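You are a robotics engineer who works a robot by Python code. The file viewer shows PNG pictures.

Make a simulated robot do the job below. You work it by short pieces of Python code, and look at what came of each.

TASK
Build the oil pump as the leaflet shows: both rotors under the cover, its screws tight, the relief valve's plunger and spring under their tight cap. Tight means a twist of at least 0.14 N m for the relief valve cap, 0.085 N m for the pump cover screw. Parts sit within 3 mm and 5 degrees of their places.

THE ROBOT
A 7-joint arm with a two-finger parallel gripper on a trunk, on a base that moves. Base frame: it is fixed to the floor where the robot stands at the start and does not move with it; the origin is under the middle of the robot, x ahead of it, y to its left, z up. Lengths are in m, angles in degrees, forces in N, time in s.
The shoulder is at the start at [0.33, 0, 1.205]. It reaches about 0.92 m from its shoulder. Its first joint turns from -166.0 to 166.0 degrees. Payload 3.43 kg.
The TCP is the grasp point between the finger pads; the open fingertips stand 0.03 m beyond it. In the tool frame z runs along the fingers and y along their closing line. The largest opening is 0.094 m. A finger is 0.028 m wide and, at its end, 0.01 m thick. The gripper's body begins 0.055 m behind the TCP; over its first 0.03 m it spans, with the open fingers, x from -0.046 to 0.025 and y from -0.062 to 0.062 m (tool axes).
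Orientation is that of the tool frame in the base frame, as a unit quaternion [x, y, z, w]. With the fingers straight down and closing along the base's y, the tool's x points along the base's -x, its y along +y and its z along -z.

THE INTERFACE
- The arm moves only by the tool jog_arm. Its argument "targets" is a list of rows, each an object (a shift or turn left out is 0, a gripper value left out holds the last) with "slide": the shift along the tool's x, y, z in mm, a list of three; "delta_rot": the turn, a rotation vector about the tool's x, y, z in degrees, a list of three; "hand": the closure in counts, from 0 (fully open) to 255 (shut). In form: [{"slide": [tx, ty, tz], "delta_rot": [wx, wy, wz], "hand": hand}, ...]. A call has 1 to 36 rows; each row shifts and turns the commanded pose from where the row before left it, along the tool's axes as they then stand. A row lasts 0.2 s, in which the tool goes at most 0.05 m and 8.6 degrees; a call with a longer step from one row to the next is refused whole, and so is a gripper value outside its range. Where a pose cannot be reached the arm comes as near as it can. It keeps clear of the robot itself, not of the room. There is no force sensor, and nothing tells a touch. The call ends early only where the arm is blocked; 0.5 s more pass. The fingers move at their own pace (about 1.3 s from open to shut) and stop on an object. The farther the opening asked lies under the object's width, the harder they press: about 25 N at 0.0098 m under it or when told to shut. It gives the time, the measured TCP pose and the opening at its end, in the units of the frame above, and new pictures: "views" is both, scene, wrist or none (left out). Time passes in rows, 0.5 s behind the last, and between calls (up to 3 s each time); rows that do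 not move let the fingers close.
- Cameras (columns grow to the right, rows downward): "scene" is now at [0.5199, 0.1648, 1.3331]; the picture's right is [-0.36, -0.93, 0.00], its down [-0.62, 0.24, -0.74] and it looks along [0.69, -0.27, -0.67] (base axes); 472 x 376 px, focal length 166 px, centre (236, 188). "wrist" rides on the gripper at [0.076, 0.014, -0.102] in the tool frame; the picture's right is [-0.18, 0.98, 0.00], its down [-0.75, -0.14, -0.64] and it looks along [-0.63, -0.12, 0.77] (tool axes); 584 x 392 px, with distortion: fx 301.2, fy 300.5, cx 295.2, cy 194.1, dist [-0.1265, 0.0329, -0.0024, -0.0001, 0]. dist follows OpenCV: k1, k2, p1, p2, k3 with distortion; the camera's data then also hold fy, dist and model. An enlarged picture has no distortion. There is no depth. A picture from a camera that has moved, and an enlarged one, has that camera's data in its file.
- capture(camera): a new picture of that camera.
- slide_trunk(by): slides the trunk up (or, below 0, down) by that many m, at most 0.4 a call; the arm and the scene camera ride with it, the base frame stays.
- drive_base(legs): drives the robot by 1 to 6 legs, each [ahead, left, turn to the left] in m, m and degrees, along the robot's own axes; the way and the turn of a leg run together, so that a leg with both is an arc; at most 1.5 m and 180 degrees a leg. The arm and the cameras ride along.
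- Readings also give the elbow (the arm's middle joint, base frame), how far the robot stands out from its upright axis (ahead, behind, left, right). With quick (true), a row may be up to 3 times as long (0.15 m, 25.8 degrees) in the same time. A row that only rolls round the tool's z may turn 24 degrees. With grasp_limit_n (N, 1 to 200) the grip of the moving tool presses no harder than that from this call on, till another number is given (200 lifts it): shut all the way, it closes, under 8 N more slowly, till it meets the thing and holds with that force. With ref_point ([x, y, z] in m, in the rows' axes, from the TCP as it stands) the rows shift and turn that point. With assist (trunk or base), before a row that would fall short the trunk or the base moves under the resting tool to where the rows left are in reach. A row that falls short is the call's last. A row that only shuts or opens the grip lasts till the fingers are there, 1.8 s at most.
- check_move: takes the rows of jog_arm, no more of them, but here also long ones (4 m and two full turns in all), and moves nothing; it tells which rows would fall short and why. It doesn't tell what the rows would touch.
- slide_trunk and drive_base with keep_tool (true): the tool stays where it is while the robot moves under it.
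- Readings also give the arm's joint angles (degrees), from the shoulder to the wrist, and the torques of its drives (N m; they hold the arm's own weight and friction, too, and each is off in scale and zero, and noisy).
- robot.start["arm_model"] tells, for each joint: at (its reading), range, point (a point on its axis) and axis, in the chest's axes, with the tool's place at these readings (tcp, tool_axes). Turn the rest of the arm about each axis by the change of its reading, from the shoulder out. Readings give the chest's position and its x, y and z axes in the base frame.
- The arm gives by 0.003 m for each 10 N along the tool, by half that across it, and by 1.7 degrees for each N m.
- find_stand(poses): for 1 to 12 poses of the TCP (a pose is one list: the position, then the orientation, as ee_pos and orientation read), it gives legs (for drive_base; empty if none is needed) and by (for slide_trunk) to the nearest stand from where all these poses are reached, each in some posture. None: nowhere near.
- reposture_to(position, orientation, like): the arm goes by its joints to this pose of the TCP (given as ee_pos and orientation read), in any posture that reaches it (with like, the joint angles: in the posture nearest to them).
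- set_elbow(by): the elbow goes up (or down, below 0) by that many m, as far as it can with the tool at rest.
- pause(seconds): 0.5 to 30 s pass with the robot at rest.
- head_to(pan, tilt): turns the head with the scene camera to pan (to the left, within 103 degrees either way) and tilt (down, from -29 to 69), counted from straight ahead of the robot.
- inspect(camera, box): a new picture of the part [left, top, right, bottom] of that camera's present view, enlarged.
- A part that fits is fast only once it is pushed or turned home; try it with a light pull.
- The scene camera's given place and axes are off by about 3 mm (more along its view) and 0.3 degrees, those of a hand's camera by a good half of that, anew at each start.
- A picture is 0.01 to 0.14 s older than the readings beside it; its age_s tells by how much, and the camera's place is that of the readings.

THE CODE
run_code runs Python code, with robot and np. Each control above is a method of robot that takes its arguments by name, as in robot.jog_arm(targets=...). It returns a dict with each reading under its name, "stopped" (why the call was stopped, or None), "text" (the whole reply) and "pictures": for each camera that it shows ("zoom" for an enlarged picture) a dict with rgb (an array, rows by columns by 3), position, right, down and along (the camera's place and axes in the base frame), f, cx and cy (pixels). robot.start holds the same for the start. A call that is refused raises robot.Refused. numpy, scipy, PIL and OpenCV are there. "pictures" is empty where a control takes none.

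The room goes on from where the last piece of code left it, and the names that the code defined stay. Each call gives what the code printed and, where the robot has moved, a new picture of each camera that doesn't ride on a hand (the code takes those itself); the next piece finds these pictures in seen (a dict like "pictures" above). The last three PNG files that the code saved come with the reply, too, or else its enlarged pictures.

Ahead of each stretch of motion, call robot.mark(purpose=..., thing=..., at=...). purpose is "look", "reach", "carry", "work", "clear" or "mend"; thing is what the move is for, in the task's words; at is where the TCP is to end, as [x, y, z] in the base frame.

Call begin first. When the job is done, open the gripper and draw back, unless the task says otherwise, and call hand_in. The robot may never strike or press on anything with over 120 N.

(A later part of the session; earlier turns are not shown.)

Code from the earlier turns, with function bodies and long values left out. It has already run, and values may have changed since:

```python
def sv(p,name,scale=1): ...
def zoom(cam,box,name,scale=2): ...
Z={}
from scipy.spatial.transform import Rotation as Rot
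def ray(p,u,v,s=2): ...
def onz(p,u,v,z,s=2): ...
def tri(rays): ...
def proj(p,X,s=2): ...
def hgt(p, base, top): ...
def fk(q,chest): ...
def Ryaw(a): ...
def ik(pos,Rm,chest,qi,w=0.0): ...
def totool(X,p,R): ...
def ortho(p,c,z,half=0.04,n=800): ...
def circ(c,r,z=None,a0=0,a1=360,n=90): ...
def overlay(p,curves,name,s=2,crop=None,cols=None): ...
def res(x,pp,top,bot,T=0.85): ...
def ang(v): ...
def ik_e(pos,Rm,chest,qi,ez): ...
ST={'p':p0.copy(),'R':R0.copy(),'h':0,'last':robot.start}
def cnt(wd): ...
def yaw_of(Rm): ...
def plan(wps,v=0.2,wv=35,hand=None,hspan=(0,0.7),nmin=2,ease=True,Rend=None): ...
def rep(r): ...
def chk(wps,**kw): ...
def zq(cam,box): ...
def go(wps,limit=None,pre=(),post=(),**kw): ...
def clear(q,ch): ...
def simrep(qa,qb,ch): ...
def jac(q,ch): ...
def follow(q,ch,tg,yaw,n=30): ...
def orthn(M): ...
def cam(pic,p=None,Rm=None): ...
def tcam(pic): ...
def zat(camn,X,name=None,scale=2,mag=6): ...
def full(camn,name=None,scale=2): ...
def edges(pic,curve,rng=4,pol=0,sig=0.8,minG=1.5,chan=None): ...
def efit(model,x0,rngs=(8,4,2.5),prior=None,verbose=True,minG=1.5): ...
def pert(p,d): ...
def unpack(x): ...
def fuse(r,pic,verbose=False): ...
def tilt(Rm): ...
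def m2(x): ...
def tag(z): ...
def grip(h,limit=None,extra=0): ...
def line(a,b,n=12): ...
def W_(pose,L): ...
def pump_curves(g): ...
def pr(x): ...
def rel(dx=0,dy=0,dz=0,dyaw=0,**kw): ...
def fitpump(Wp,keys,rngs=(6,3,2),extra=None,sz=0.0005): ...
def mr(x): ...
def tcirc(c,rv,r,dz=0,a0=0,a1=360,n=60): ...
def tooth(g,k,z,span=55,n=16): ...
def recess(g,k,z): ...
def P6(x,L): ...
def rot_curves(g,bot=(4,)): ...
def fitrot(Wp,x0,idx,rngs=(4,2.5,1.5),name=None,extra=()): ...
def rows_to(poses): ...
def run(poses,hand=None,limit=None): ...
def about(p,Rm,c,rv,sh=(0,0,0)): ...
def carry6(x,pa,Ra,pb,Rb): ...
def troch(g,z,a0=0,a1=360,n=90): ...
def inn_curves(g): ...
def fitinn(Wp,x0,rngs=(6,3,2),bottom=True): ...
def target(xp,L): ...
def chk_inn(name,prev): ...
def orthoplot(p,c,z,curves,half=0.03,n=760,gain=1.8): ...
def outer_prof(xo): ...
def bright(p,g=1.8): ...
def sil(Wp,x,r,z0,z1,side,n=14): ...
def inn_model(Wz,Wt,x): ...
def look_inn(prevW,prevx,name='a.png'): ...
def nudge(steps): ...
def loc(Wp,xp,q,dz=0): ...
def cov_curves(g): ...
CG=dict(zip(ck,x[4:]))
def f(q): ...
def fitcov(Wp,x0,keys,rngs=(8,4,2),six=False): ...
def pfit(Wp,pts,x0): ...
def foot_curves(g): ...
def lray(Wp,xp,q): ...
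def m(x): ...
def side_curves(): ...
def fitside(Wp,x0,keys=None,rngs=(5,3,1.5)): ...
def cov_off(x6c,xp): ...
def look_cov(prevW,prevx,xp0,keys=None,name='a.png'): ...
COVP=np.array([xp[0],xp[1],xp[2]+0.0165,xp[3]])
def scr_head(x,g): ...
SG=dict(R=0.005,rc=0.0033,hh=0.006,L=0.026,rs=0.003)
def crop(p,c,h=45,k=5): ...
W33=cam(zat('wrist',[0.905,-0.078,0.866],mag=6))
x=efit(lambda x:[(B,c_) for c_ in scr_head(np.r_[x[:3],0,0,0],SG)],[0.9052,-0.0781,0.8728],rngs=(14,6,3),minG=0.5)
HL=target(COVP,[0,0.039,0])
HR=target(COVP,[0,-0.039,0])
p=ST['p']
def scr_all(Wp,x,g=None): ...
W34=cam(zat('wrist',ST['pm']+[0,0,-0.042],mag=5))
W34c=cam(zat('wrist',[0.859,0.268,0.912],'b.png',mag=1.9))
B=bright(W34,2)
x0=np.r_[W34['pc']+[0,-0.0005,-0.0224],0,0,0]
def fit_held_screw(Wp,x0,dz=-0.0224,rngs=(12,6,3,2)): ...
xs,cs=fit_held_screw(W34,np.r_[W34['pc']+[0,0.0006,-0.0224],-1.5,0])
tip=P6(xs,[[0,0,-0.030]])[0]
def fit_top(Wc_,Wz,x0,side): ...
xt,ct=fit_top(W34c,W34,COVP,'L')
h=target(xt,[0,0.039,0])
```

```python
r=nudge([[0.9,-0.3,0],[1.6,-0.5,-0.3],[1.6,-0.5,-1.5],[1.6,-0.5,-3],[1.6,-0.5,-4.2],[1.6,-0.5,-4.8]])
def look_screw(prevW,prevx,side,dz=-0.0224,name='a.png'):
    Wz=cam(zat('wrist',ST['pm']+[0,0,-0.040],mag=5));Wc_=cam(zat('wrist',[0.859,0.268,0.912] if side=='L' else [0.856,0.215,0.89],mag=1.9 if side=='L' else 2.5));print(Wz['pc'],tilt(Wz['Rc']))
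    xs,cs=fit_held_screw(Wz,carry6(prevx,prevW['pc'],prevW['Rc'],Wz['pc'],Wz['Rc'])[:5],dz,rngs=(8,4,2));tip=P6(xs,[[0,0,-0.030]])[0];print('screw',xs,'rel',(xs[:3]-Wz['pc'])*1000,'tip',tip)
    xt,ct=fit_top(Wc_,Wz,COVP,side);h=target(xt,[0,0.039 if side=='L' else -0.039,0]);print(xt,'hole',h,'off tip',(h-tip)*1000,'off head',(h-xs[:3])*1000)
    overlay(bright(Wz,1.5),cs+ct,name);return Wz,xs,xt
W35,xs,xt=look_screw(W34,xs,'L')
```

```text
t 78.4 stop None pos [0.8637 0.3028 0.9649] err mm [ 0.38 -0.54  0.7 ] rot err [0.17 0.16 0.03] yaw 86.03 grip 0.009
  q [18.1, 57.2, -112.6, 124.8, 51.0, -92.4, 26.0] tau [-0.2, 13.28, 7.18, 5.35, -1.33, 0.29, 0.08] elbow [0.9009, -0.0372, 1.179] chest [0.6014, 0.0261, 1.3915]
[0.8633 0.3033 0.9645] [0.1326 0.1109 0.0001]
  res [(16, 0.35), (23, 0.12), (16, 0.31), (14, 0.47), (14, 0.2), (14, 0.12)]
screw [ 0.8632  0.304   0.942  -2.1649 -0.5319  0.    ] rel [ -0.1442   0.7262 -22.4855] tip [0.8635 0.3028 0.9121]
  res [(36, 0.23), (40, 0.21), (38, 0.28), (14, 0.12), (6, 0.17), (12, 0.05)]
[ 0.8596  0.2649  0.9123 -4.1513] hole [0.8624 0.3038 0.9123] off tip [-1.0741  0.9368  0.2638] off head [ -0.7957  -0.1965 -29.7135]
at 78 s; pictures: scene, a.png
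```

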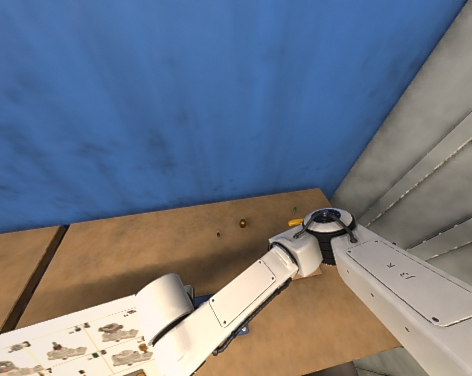

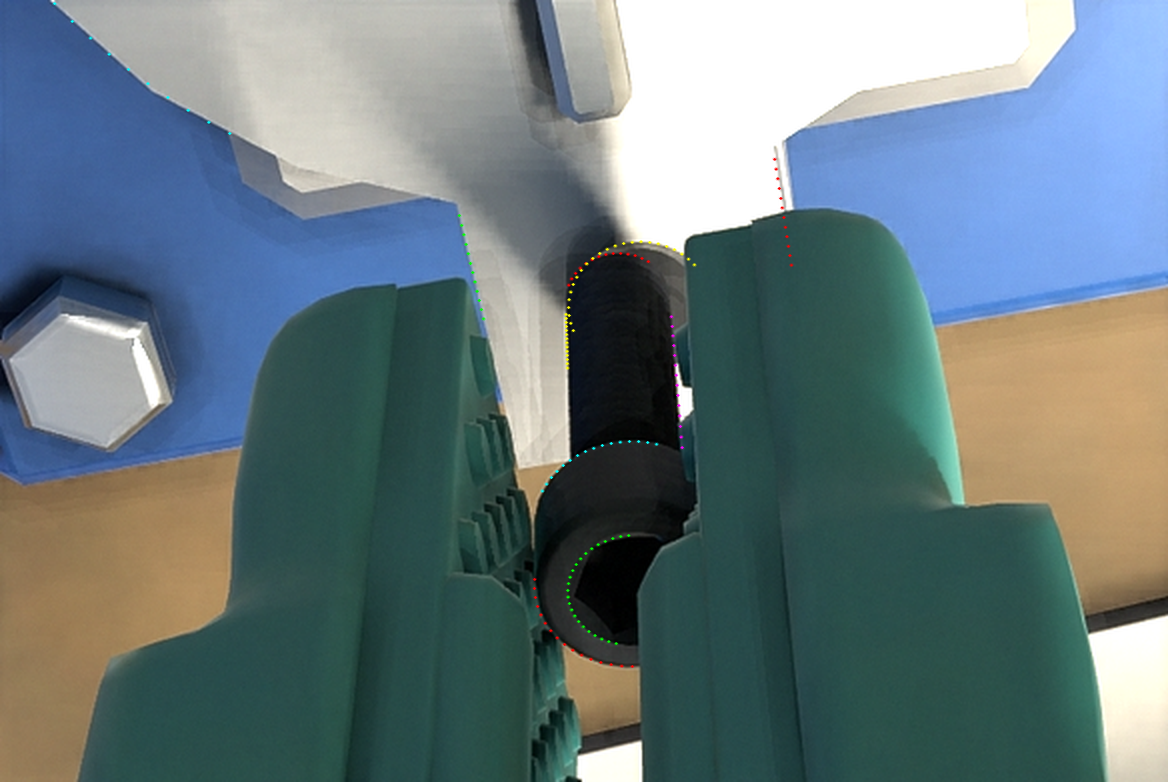

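```python
r=nudge([[-0.6,0.4,0],[-0.9,0.65,-0.5],[-0.9,0.65,-1.6],[-0.9,0.6,-3],[-0.9,0.55,-4]])
W36,xs,xt=look_screw(W35,xs,'L')
```

```text
t 79.7 stop None pos [0.8616 0.3047 0.9593] err mm [-0.82  0.81 -0.9 ] rot err [0.25 0.07 0.03] yaw 86.03 grip 0.009
  q [18.0, 56.8, -113.0, 124.4, 50.4, -92.1, 26.0] tau [-1.22, 12.62, 6.98, 5.31, -1.37, 0.36, 0.0] elbow [0.8985, -0.0345, 1.176] chest [0.6014, 0.0261, 1.3915]
[0.862  0.3046 0.96  ] [0.2079 0.0764 0.0002]
  res [(16, 0.31), (22, 0.15), (16, 0.29), (14, 0.18), (14, 0.11), (13, 0.5)]
screw [ 0.8618  0.3052  0.9377 -0.6294 -0.9018  0.    ] rel [ -0.1583   0.6036 -22.3744] tip [0.8623 0.3049 0.9077]
  res [(38, 0.21), (40, 0.2), (38, 0.27), (23, 0.2), (6, 0.32), (9, 0.21)]
[ 0.8597  0.2654  0.9117 -4.1153] hole [0.8625 0.3043 0.9117] off tip [ 0.1808 -0.5984  4.0257] off head [  0.6529  -0.928  -25.9688]
at 80 s; pictures: scene, a.png
```

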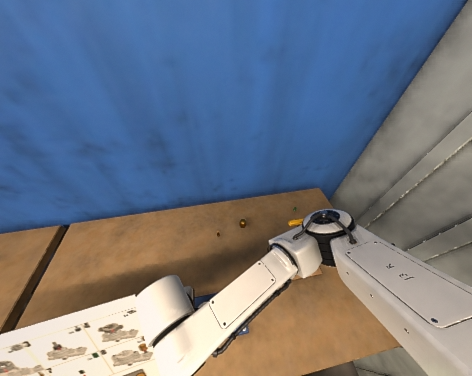

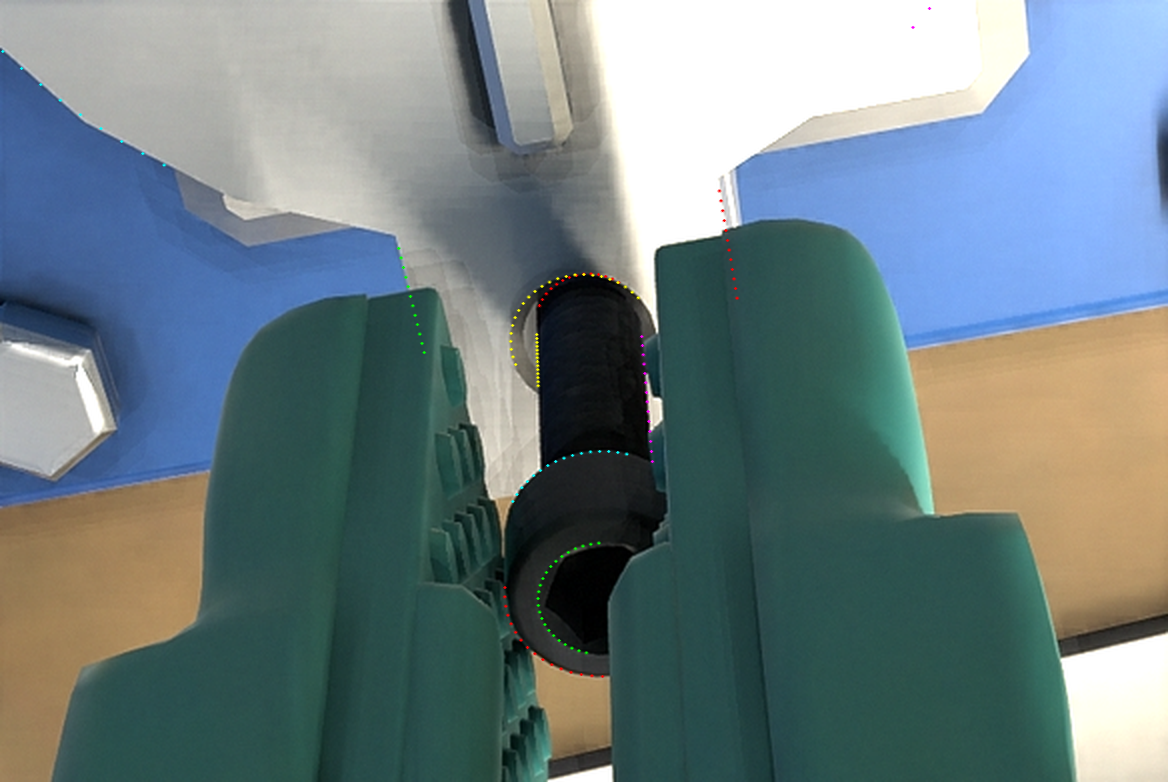

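```python
r=nudge([[0.2,-0.3,-1],[0.3,-0.5,-3.5],[0.3,-0.5,-6.5],[0.3,-0.5,-9.5],[0.3,-0.5,-12],[0.3,-0.5,-13.5],[0.3,-0.5,-14.2]])
def look_head(prevW,prevx,side,dz=-0.0224,name='a.png'):
    Wz=cam(zat('wrist',ST['pm']+[0,0,-0.032],mag=5));Wc_=cam(zat('wrist',[0.859,0.268,0.912] if side=='L' else [0.856,0.215,0.89],mag=1.9 if side=='L' else 2.5));print(Wz['pc'],tilt(Wz['Rc']))
    B=bright(Wz,2);g=SG
    def cur(x):
        x=np.r_[x,0,0,0];return [P6(x,circ([0,0,-0.0005],g['R'],a0=-20,a1=75,n=16)),P6(x,circ([0,0,0],g['rc'],a0=-100,a1=60,n=24)),P6(x,circ([0,0,-g['hh']],g['R'],a0=-120,a1=-40,n=16))]
    x0=carry6(prevx,prevW['pc'],prevW['Rc'],Wz['pc'],Wz['Rc'])
    x=efit(lambda x:[(B,c) for c in cur(x)],x0[:3],rngs=(8,4,2),minG=0.5,prior=lambda x:np.array([(x[2]-Wz['pc'][2]-dz)/0.0005]))
    xt,ct=fit_top(Wc_,Wz,COVP,side);h=target(xt,[0,0.039 if side=='L' else -0.039,0]);print('head',x,'rel',(x-Wz['pc'])*1000,'cover',xt,'hole-head',(h-x)*1000)
    overlay(bright(Wz,1.5),cur(x)+ct,name);return Wz,np.r_[x,0.01,0,0],xt
W37,xs,xt=look_head(W36,xs,'L')
```

```text
t 81.3 stop None pos [0.8623 0.3028 0.9462] err mm [-0.42 -0.59  0.2 ] rot err [0.25 0.07 0.03] yaw 86.03 grip 0.009
  q [18.4, 56.0, -114.4, 122.8, 49.1, -90.7, 25.2] tau [-0.6, 12.87, 6.57, 4.97, -1.32, 0.18, 0.03] elbow [0.895, -0.0376, 1.1727] chest [0.6014, 0.0261, 1.3915]
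[0.8623 0.3034 0.9466] [0.1871 0.1148 0.0002]
  res [(16, 0.24), (19, 0.1), (16, 0.14)]
  res [(36, 0.14), (40, 0.24), (40, 0.3), (13, 0.75), (1, 1.08), (8, 0.69)]
head [0.862  0.3037 0.9247] rel [ -0.2349   0.2832 -21.8966] cover [ 0.8591  0.265   0.912  -3.548 ] hole-head [ -0.4993   0.2496 -12.7367]
at 81 s; pictures: scene, a.png
```

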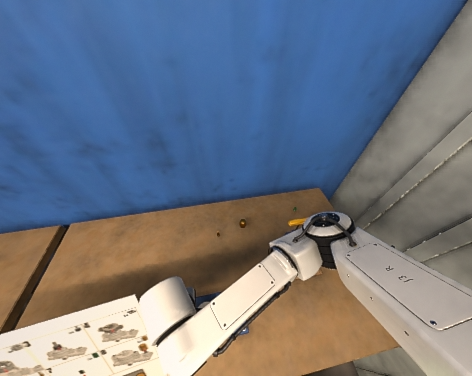

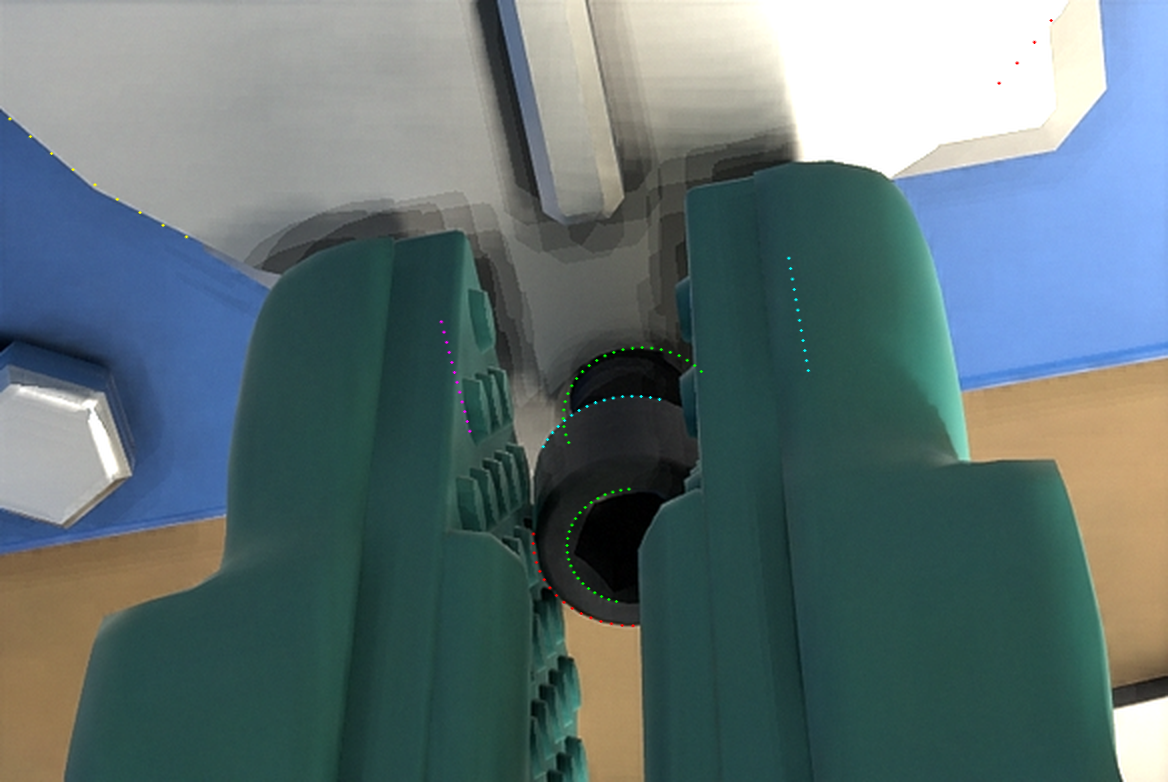

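```python
r=nudge([[0,0.1,-0.8],[0,0.2,-1.8],[0,0.2,-2.6],[0,0.2,-3]])
W38,xs,xt=look_head(W37,xs,'L')
```

```text
t 82.5 stop None pos [0.8637 0.3049 0.9421] err mm [ 0.98  1.31 -0.9 ] rot err [0.09 0.24 0.03] yaw 86.03 grip 0.009
  q [18.2, 55.8, -114.6, 122.2, 48.9, -90.4, 25.0] tau [-0.02, 13.55, 7.1, 5.69, -1.63, 0.28, 0.15] elbow [0.8926, -0.0372, 1.166] chest [0.6013, 0.026, 1.3915]
[0.8625 0.3041 0.9425] [0.108  0.2001 0.0002]
  res [(16, 0.31), (19, 0.23), (16, 0.1)]
  res [(36, 0.2), (40, 0.29), (37, 0.35), (17, 0.56), (5, 0.91), (4, 0.55)]
head [0.8623 0.3047 0.9203] rel [ -0.2288   0.5809 -22.2442] cover [ 0.8594  0.2649  0.9118 -3.2087] hole-head [-0.6602 -0.8537 -8.4891]
at 83 s; pictures: scene, a.png
```

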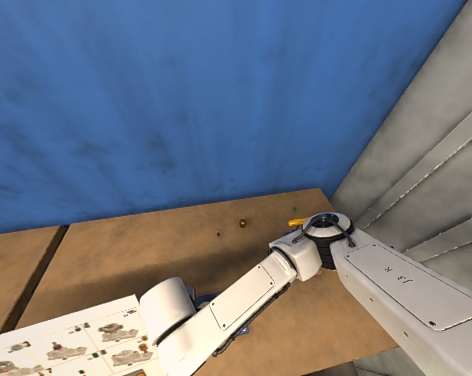

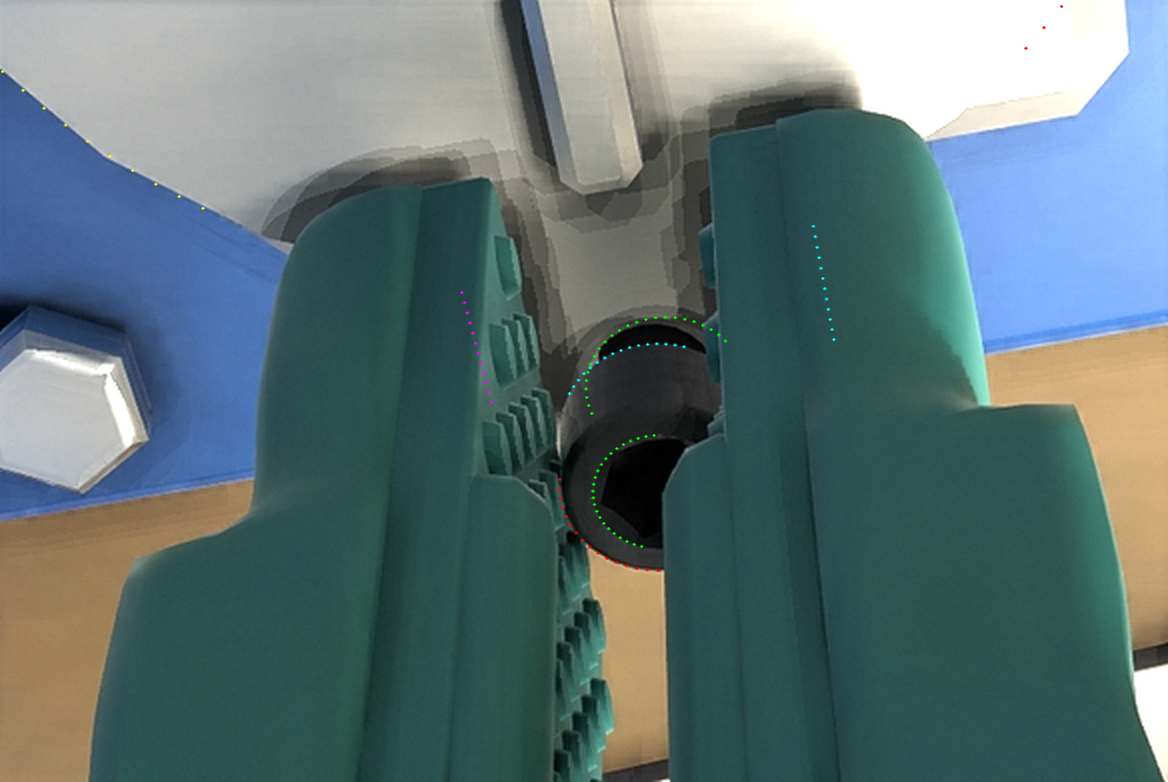

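```python
robot.mark(purpose="clear", thing="pump cover screw", at=[0.8627,0.3036,0.985])
r=grip(cnt(0.022))
Wz=cam(zat('wrist',[0.862,0.303,0.915],mag=6));sv(bright(Wz,1.7),'a.png',2);print(Wz['pc'])
Wc_=cam(zat('wrist',[0.859,0.268,0.912],mag=1.9))
cu=cov_curves(CG)
xt=efit(lambda x:[(Wc_,W_(np.r_[x,-4.1],c)) for c in (cu['B'],circ([0,0,0],0.0318,a0=-40,a1=40,n=40),circ([0,0,0],0.0318,a0=140,a1=220,n=40))],COVP[:3],rngs=(7,4,2),minG=0.5);xt=np.r_[xt,-4.1];h=target(xt,[0,0.039,0]);print(xt,h)
B=bright(Wz,2)
x=efit(lambda x:[(B,c_) for c_ in scr_head(np.r_[h[:2]+x[:2],x[2],0,0,0],SG)],[0,0,0.9215],rngs=(16,8,4,2),minG=0.5,prior=lambda x:x[:2]/0.0001);print(x,'head top above cover',x[2]-h[2])
overlay(bright(Wz,1.7),scr_head(np.r_[h[:2]+x[:2],x[2],0,0,0],SG),'a.png')
```

```text
t 83.3 stop None pos [0.8639 0.3049 0.9419] err mm [ 1.18  1.31 -1.1 ] rot err [0.17 0.16 0.03] yaw 86.03 grip 0.0221
  q [18.2, 55.7, -114.6, 122.2, 48.8, -90.4, 25.0] tau [-0.91, 13.1, 7.08, 5.44, -1.3, 0.25, 0.04] elbow [0.896, -0.0364, 1.166] chest [0.6014, 0.0261, 1.3915]
[0.8626 0.3043 0.9424]
  res [(36, 0.23), (40, 0.27), (39, 0.32)]
[ 0.8594  0.2651  0.9117 -4.1   ] [0.8621 0.304  0.9117]
  res [(46, 0.35), (31, 0.15), (14, 0.06)]
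[-0.      0.0009  0.9203] head top above cover 0.00860356825370745
at 83 s; pictures: scene, a.png
```

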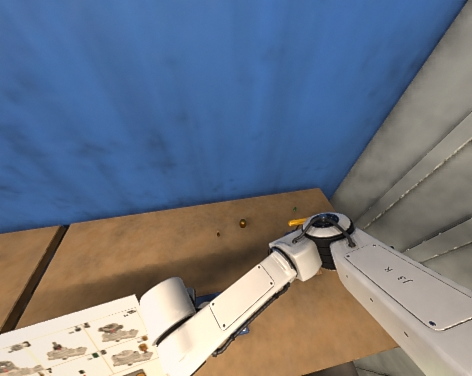

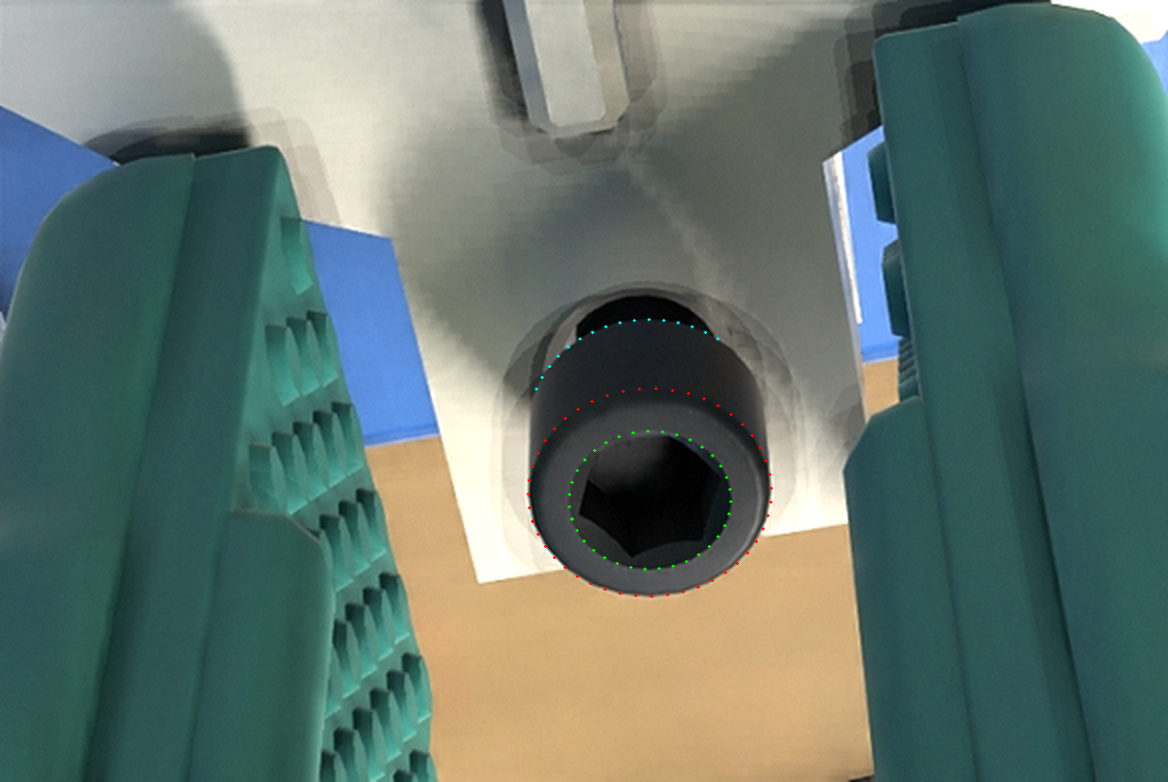

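```python
robot.mark(purpose="reach", thing="pump cover screw", at=[0.9018,-0.1283,0.8953])
r=go([(0.8627,0.302,0.965,86),(0.865,0.275,0.99,86),(0.885,0.05,0.975,86),(0.900,-0.115,0.93,86),(0.9012,-0.128,0.912,86)],v=0.2,hand=cnt(0.02),hspan=(0.5,1))
W39=cam(zat('wrist',[0.9018,-0.1283,0.866],mag=6));print(W39['pc'],tilt(W39['Rc']));B=bright(W39,2)
x=efit(lambda x:[(B,c_) for c_ in scr_head(np.r_[x[:3],0,0,0],SG)],[0.9018,-0.1283,0.8728],rngs=(14,6,3),minG=0.5);print(x,onz(W39,*proj(W39,x)[0],0.8728))
overlay(B,scr_head(np.r_[x[:3],0,0,0],SG),'a.png')
Z['s39']=zat('scene',[0.858,0.27,0.9],'b.png')
```

```text
t 86.7 stop None pos [ 0.9    -0.1293  0.9112] err mm [-1.2 -1.3 -0.8] rot err [0.09 0.24 0.03] yaw 86.03 grip 0.0199
  q [80.7, 78.9, -137.1, 125.7, 49.4, -62.0, -26.2] tau [-0.93, 15.34, 6.39, 4.13, -1.24, 0.22, 0.12] elbow [0.6791, -0.3238, 1.2906] chest [0.6013, 0.0259, 1.3934]
[ 0.9001 -0.1296  0.9124] [0.0294 0.2347 0.    ]
  res [(45, 0.23), (33, 0.16), (16, 0.22)]
[ 0.902  -0.1278  0.8735] [ 0.9021 -0.1274  0.8728]
at 87 s; pictures: scene, a.png, b.png
```

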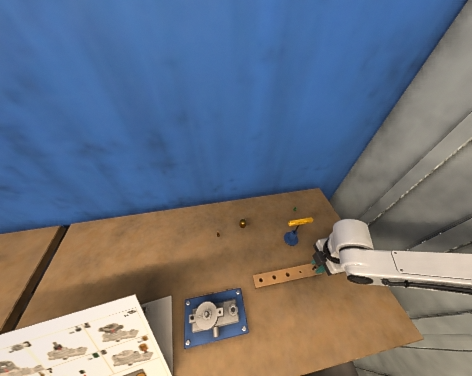

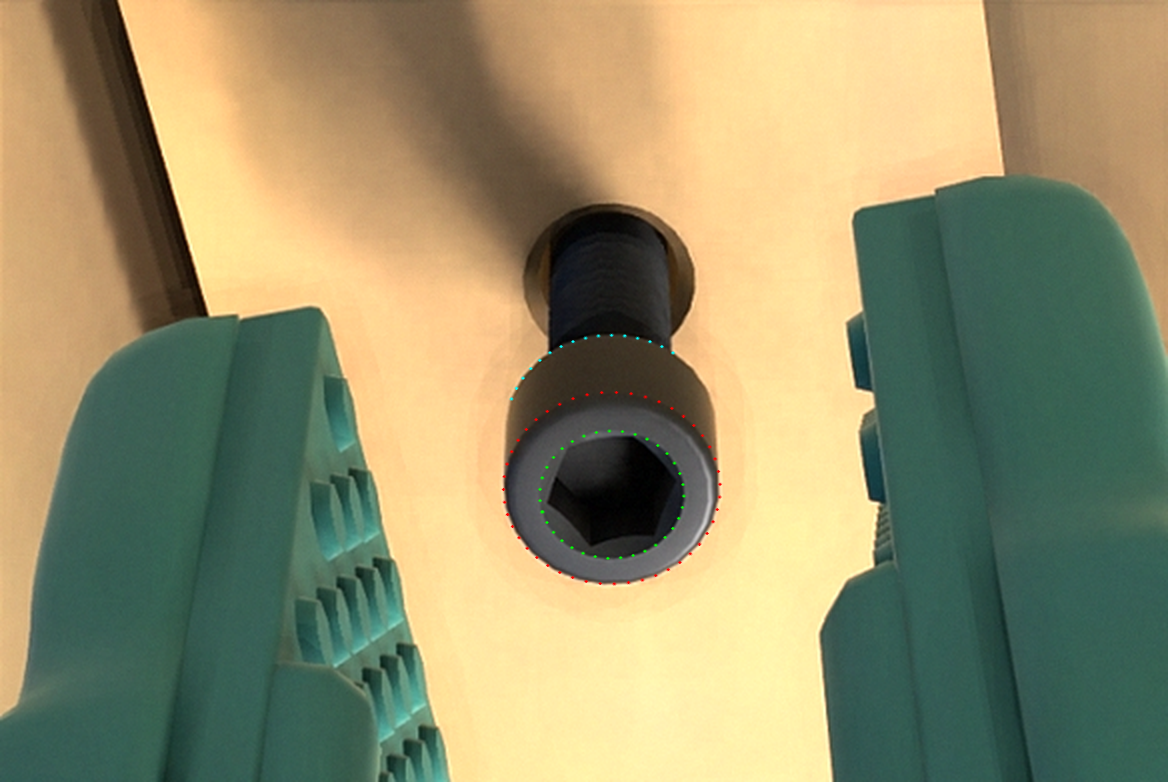

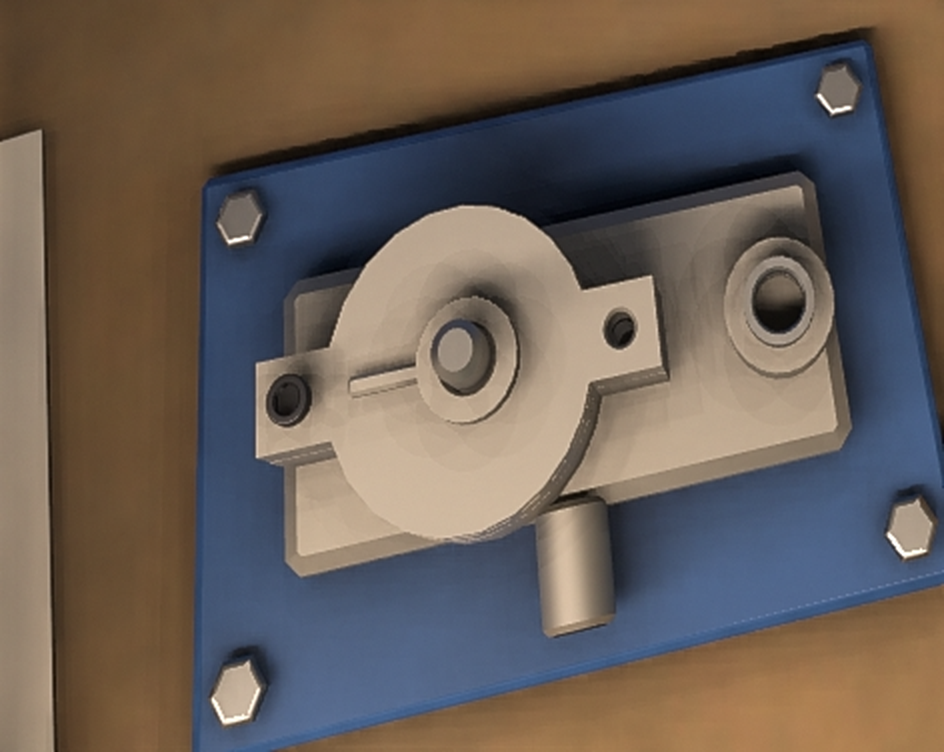

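```python
r=go([(0.9023,-0.1272,0.8958,86)],v=0.04)
W40=cam(zat('wrist',[0.902,-0.1276,0.866],mag=6));B=bright(W40,2)
x=efit(lambda x:[(B,c_) for c_ in scr_head(np.r_[x[:3],0,0,0],SG)],[0.902,-0.1276,0.873],rngs=(16,6,3),minG=0.5);d=(x-W40['pc'])*1000;print(x,d)
if abs(d[0])<1.5 and -24.5<d[2]<-21:
    r=grip(255)
    robot.mark(purpose="carry", thing="pump cover screw", at=[float(HR[0]),float(HR[1]),0.943])
    p=ST['p']
    r=go([(p[0],p[1],0.915,86),(0.89,-0.04,0.965,86),(0.862,0.17,0.985,86),(HR[0],HR[1]-0.002,0.982,86),(HR[0],HR[1],0.969,86)],v=0.2)
    W41=cam(zat('wrist',ST['pm']+[0,0,-0.042],mag=5));W41c=cam(zat('wrist',[0.856,0.205,0.89],'b.png',mag=2.5));print(W41['pc'],tilt(W41['Rc']))
    DZ=d[2]/1000
    xs,cs=fit_held_screw(W41,np.r_[W41['pc']+[0,d[1]/1000+0.0004,DZ],-1,0],DZ);tip=P6(xs,[[0,0,-0.030]])[0];print(xs,'rel',(xs[:3]-W41['pc'])*1000,'tip',tip)
    xt,ct=fit_top(W41c,W41,COVP,'R');h=target(xt,[0,-0.039,0]);print(xt,'hole',h,'off',(h-tip)*1000,'cmd err',(W41['pc']-ST['p'])*1000)
    overlay(bright(W41,1.5),cs+ct,'a.png')
```

```text
t 87.8 stop None pos [ 0.9024 -0.1273  0.8965] err mm [ 0.1 -0.1  0.7] rot err [0.09 0.24 0.03] yaw 86.03 grip 0.0199
  q [80.0, 76.9, -138.1, 123.4, 48.1, -61.4, -26.2] tau [-0.28, 15.78, 6.14, 4.5, -1.21, 0.37, 0.05] elbow [0.6839, -0.3209, 1.2825] chest [0.6012, 0.0259, 1.3934]
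  res [(48, 0.28), (33, 0.21), (16, 0.34)]
[ 0.9017 -0.1279  0.8735] [ -0.1036  -1.0314 -22.8774]
t 88.8 stop None pos [ 0.9022 -0.1273  0.8963] err mm [-0.1 -0.1  0.5] rot err [0.09 0.24 0.03] yaw 86.03 grip 0.009
  q [80.0, 76.9, -138.1, 123.4, 48.1, -61.4, -26.2] tau [-0.64, 15.8, 6.29, 3.63, -1.19, 0.29, 0.13] elbow [0.6839, -0.3209, 1.2825] chest [0.6012, 0.0259, 1.3933]
t 91.9 stop None pos [0.8567 0.2271 0.9672] err mm [ 0.43  1.07 -1.8 ] rot err [0.09 0.24 0.03] yaw 86.03 grip 0.009
  q [34.8, 55.1, -119.8, 134.2, 45.9, -96.1, 19.9] tau [-1.06, 11.97, 6.07, 6.15, -1.27, 0.26, 0.1] elbow [0.8613, -0.1163, 1.1656] chest [0.6012, 0.026, 1.3934]
[0.8558 0.2263 0.9688] [ 0.002   0.2336 -0.    ]
  res [(16, 0.51), (20, 0.09), (16, 0.3), (14, 0.34), (13, 0.89), (12, 0.86)]
[ 0.8556  0.2257  0.9458 -3.5847 -0.1511  0.    ] rel [ -0.2785  -0.5465 -22.9792] tip [0.8556 0.2239 0.9159]
  res [(23, 0.3), (11, 0.11), (12, 0.05), (12, 0.6), (24, 0.09), (19, 0.61), (12, 0.59)]
[ 0.8593  0.2652  0.9127 -4.1099] hole [0.8565 0.2263 0.9127] off [ 0.8563  2.4686 -3.2158] cmd err [-0.4246  0.2506 -0.2037]
at 92 s; pictures: scene, b.png, a.png
```

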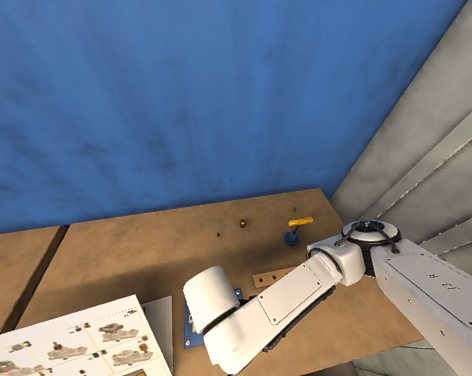

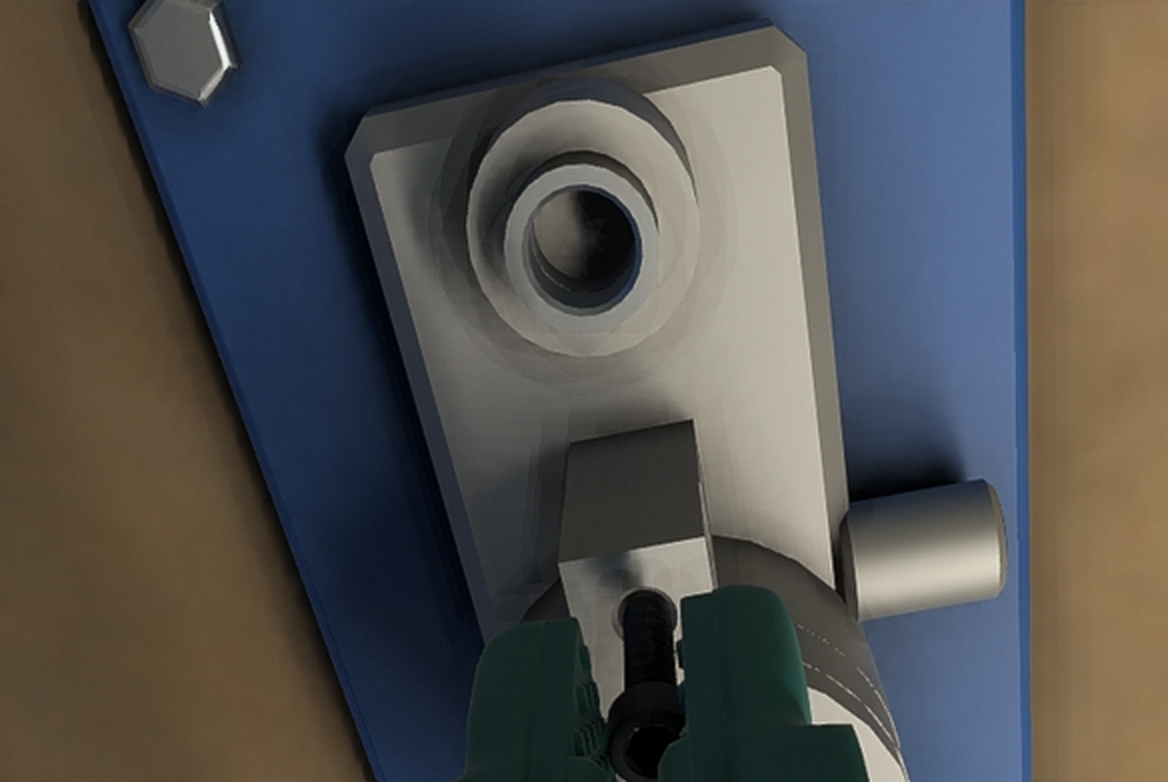

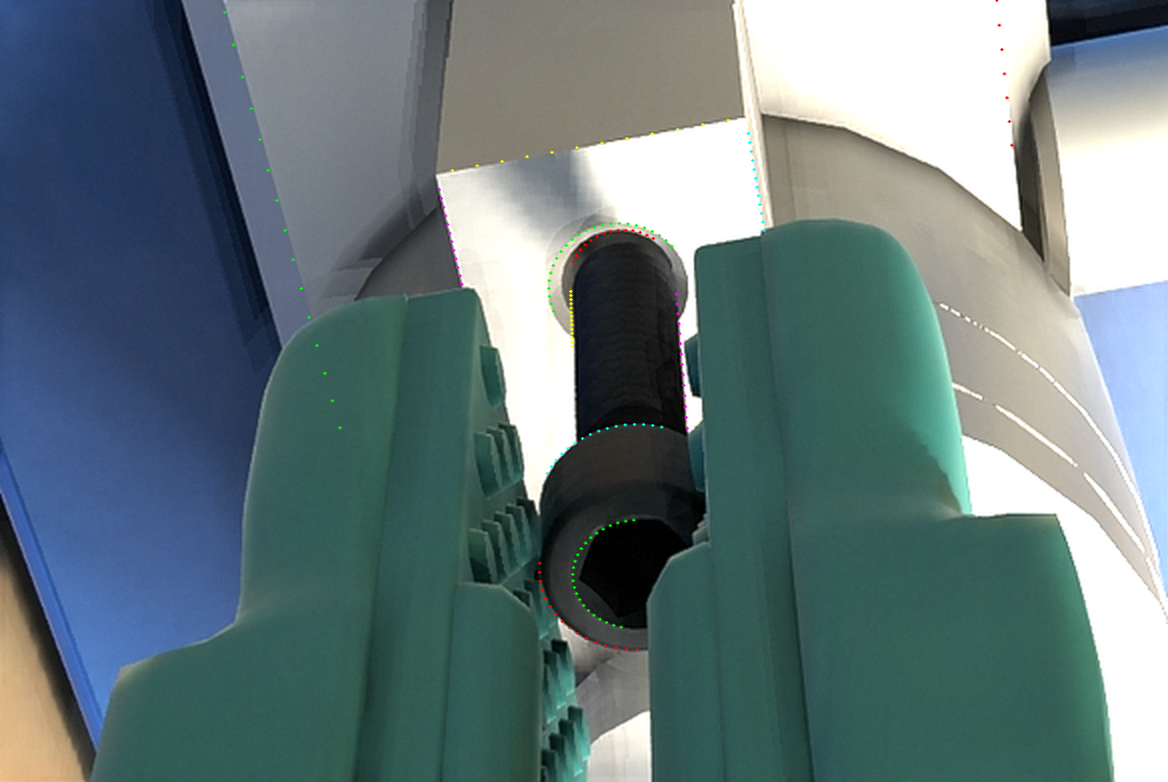

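```python
xs[3]=-2.0
r=nudge([[0.4,0.9,0],[0.65,1.5,-0.3],[0.65,1.5,-1.5],[0.65,1.5,-3],[0.65,1.5,-4.4],[0.65,1.4,-5.2]])
W42,xs,xt=look_screw(W41,xs,'R',DZ)
```

```text
t 93.6 stop None pos [0.8572 0.2263 0.9639] err mm [ 0.28 -1.13  0.1 ] rot err [0.09 0.24 0.03] yaw 86.03 grip 0.009
  q [34.6, 54.9, -120.1, 133.4, 45.5, -95.6, 19.7] tau [-0.38, 11.32, 5.77, 6.1, -1.32, 0.32, 0.11] elbow [0.8602, -0.1167, 1.1639] chest [0.6013, 0.026, 1.3933]
[0.8572 0.2265 0.9644] [-0.012   0.2063 -0.    ]
  res [(15, 0.27), (21, 0.27), (16, 0.34), (14, 0.42), (14, 0.22), (11, 0.1)]
screw [ 0.8569  0.2259  0.9415 -1.8615 -0.3966  0.    ] rel [ -0.2776  -0.6168 -22.959 ] tip [0.8572 0.2249 0.9115]
  res [(23, 0.29), (11, 0.09), (11, 0.09), (12, 0.53), (24, 0.11), (20, 0.6), (12, 0.59)]
[ 0.8597  0.2643  0.9124 -4.1128] hole [0.8569 0.2254 0.9124] off tip [-0.2595  0.4253  0.9037] off head [ -0.0518  -0.5491 -29.0798]
at 94 s; pictures: scene, a.png
```

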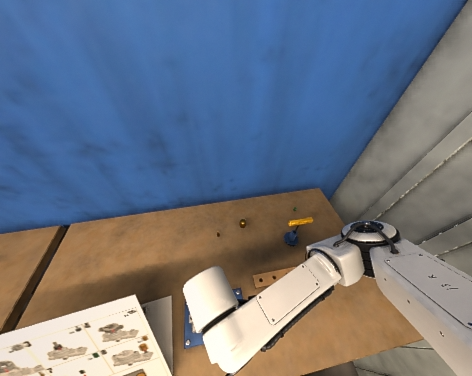

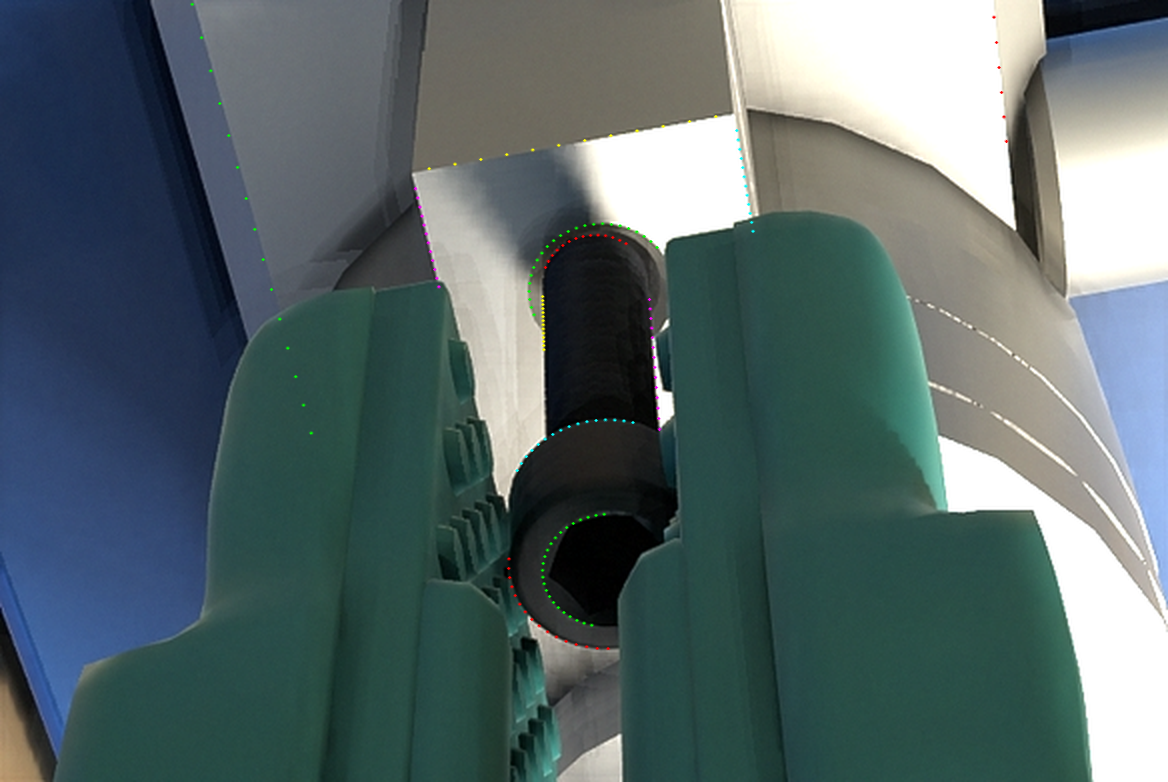

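```python
r=nudge([[-0.1,0,-0.8],[-0.15,-0.1,-2.5],[-0.15,-0.2,-5],[-0.15,-0.3,-8],[-0.15,-0.4,-11],[-0.15,-0.4,-14],[-0.15,-0.4,-16.5],[-0.15,-0.4,-18.5],[-0.15,-0.4,-19.8],[-0.15,-0.4,-20.4]])
W43,xs,xt=look_head(W42,xs,'R',DZ)
```

```text
t 95.7 stop None pos [0.8573 0.2266 0.9432] err mm [ 0.53 -0.43 -0.2 ] rot err [ 0.17  0.16 -0.05] yaw 85.95 grip 0.009
  q [35.1, 53.9, -122.6, 130.9, 43.0, -93.1, 18.7] tau [0.05, 10.91, 4.97, 5.59, -0.86, 0.06, 0.02] elbow [0.8575, -0.1161, 1.1579] chest [0.6013, 0.0261, 1.3933]
[0.8571 0.2273 0.9439] [0.1559 0.1069 0.0002]
  res [(16, 0.27), (17, 0.44), (15, 0.38)]
  res [(19, 0.12), (3, 1.21), (4, 1.05), (9, 0.75), (24, 0.1), (18, 0.13), (12, 0.86)]
head [0.8568 0.2267 0.9216] rel [ -0.3104  -0.554  -22.3138] cover [ 0.8596  0.265   0.9121 -4.0968] hole-head [ 0.0791 -0.5636 -9.4984]
at 96 s; pictures: scene, a.png
```

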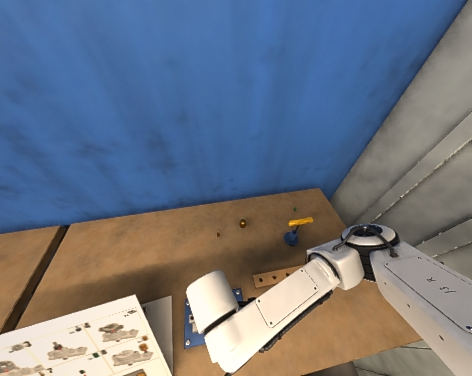

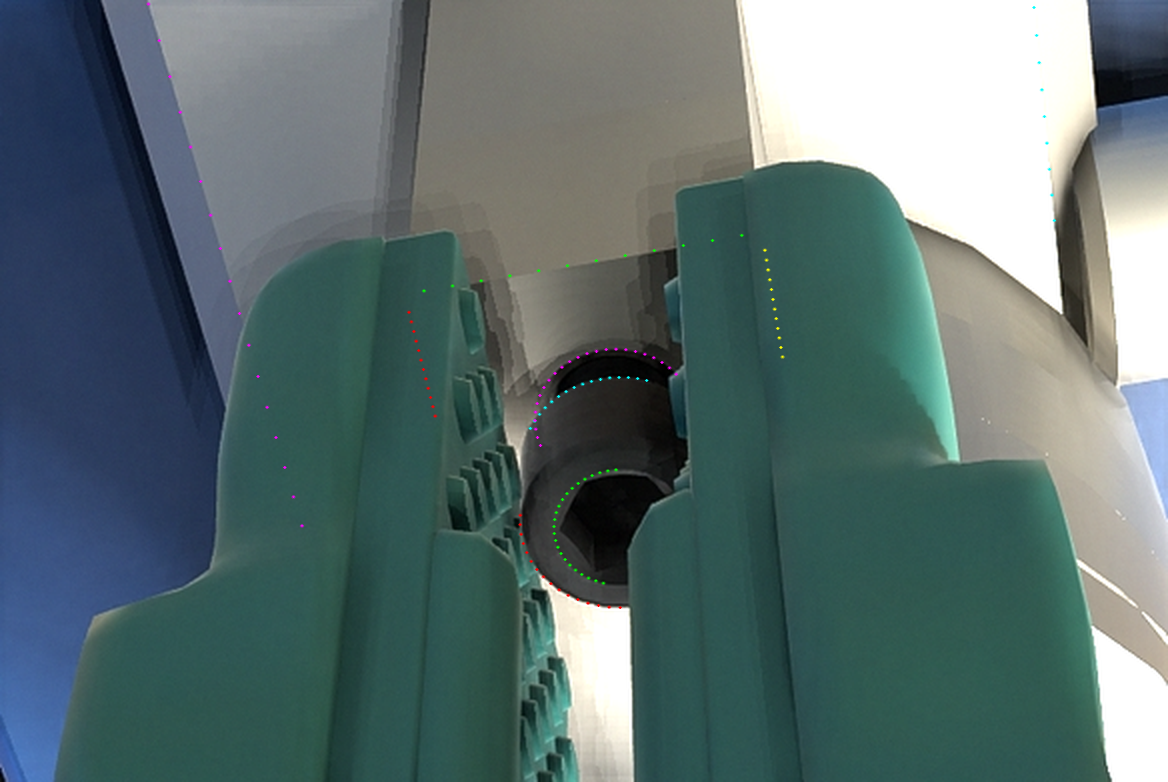

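```python
robot.mark(purpose="clear", thing="pump cover screw", at=[0.8568,0.226,0.96])
r=grip(cnt(0.026))
W44=cam(zat('wrist',[0.857,0.226,0.917],mag=6));sv(bright(W44,2),'a.png',2);WL=Wz
sv(Z['s3_key'],'b.png',2);sv(Z['s2_key'],'c.png',2)
```

```text
t 96.7 stop None pos [0.8571 0.2261 0.9439] err mm [ 0.33 -0.93  0.5 ] rot err [ 0.17  0.16 -0.05] yaw 85.95 grip 0.0259
  q [35.2, 54.0, -122.7, 130.9, 42.9, -93.0, 18.7] tau [-0.9, 10.98, 6.56, 6.08, -1.21, 0.25, 0.12] elbow [0.8539, -0.1154, 1.1566] chest [0.6012, 0.0259, 1.3934]
at 97 s; pictures: scene, a.png, b.png, c.png
```

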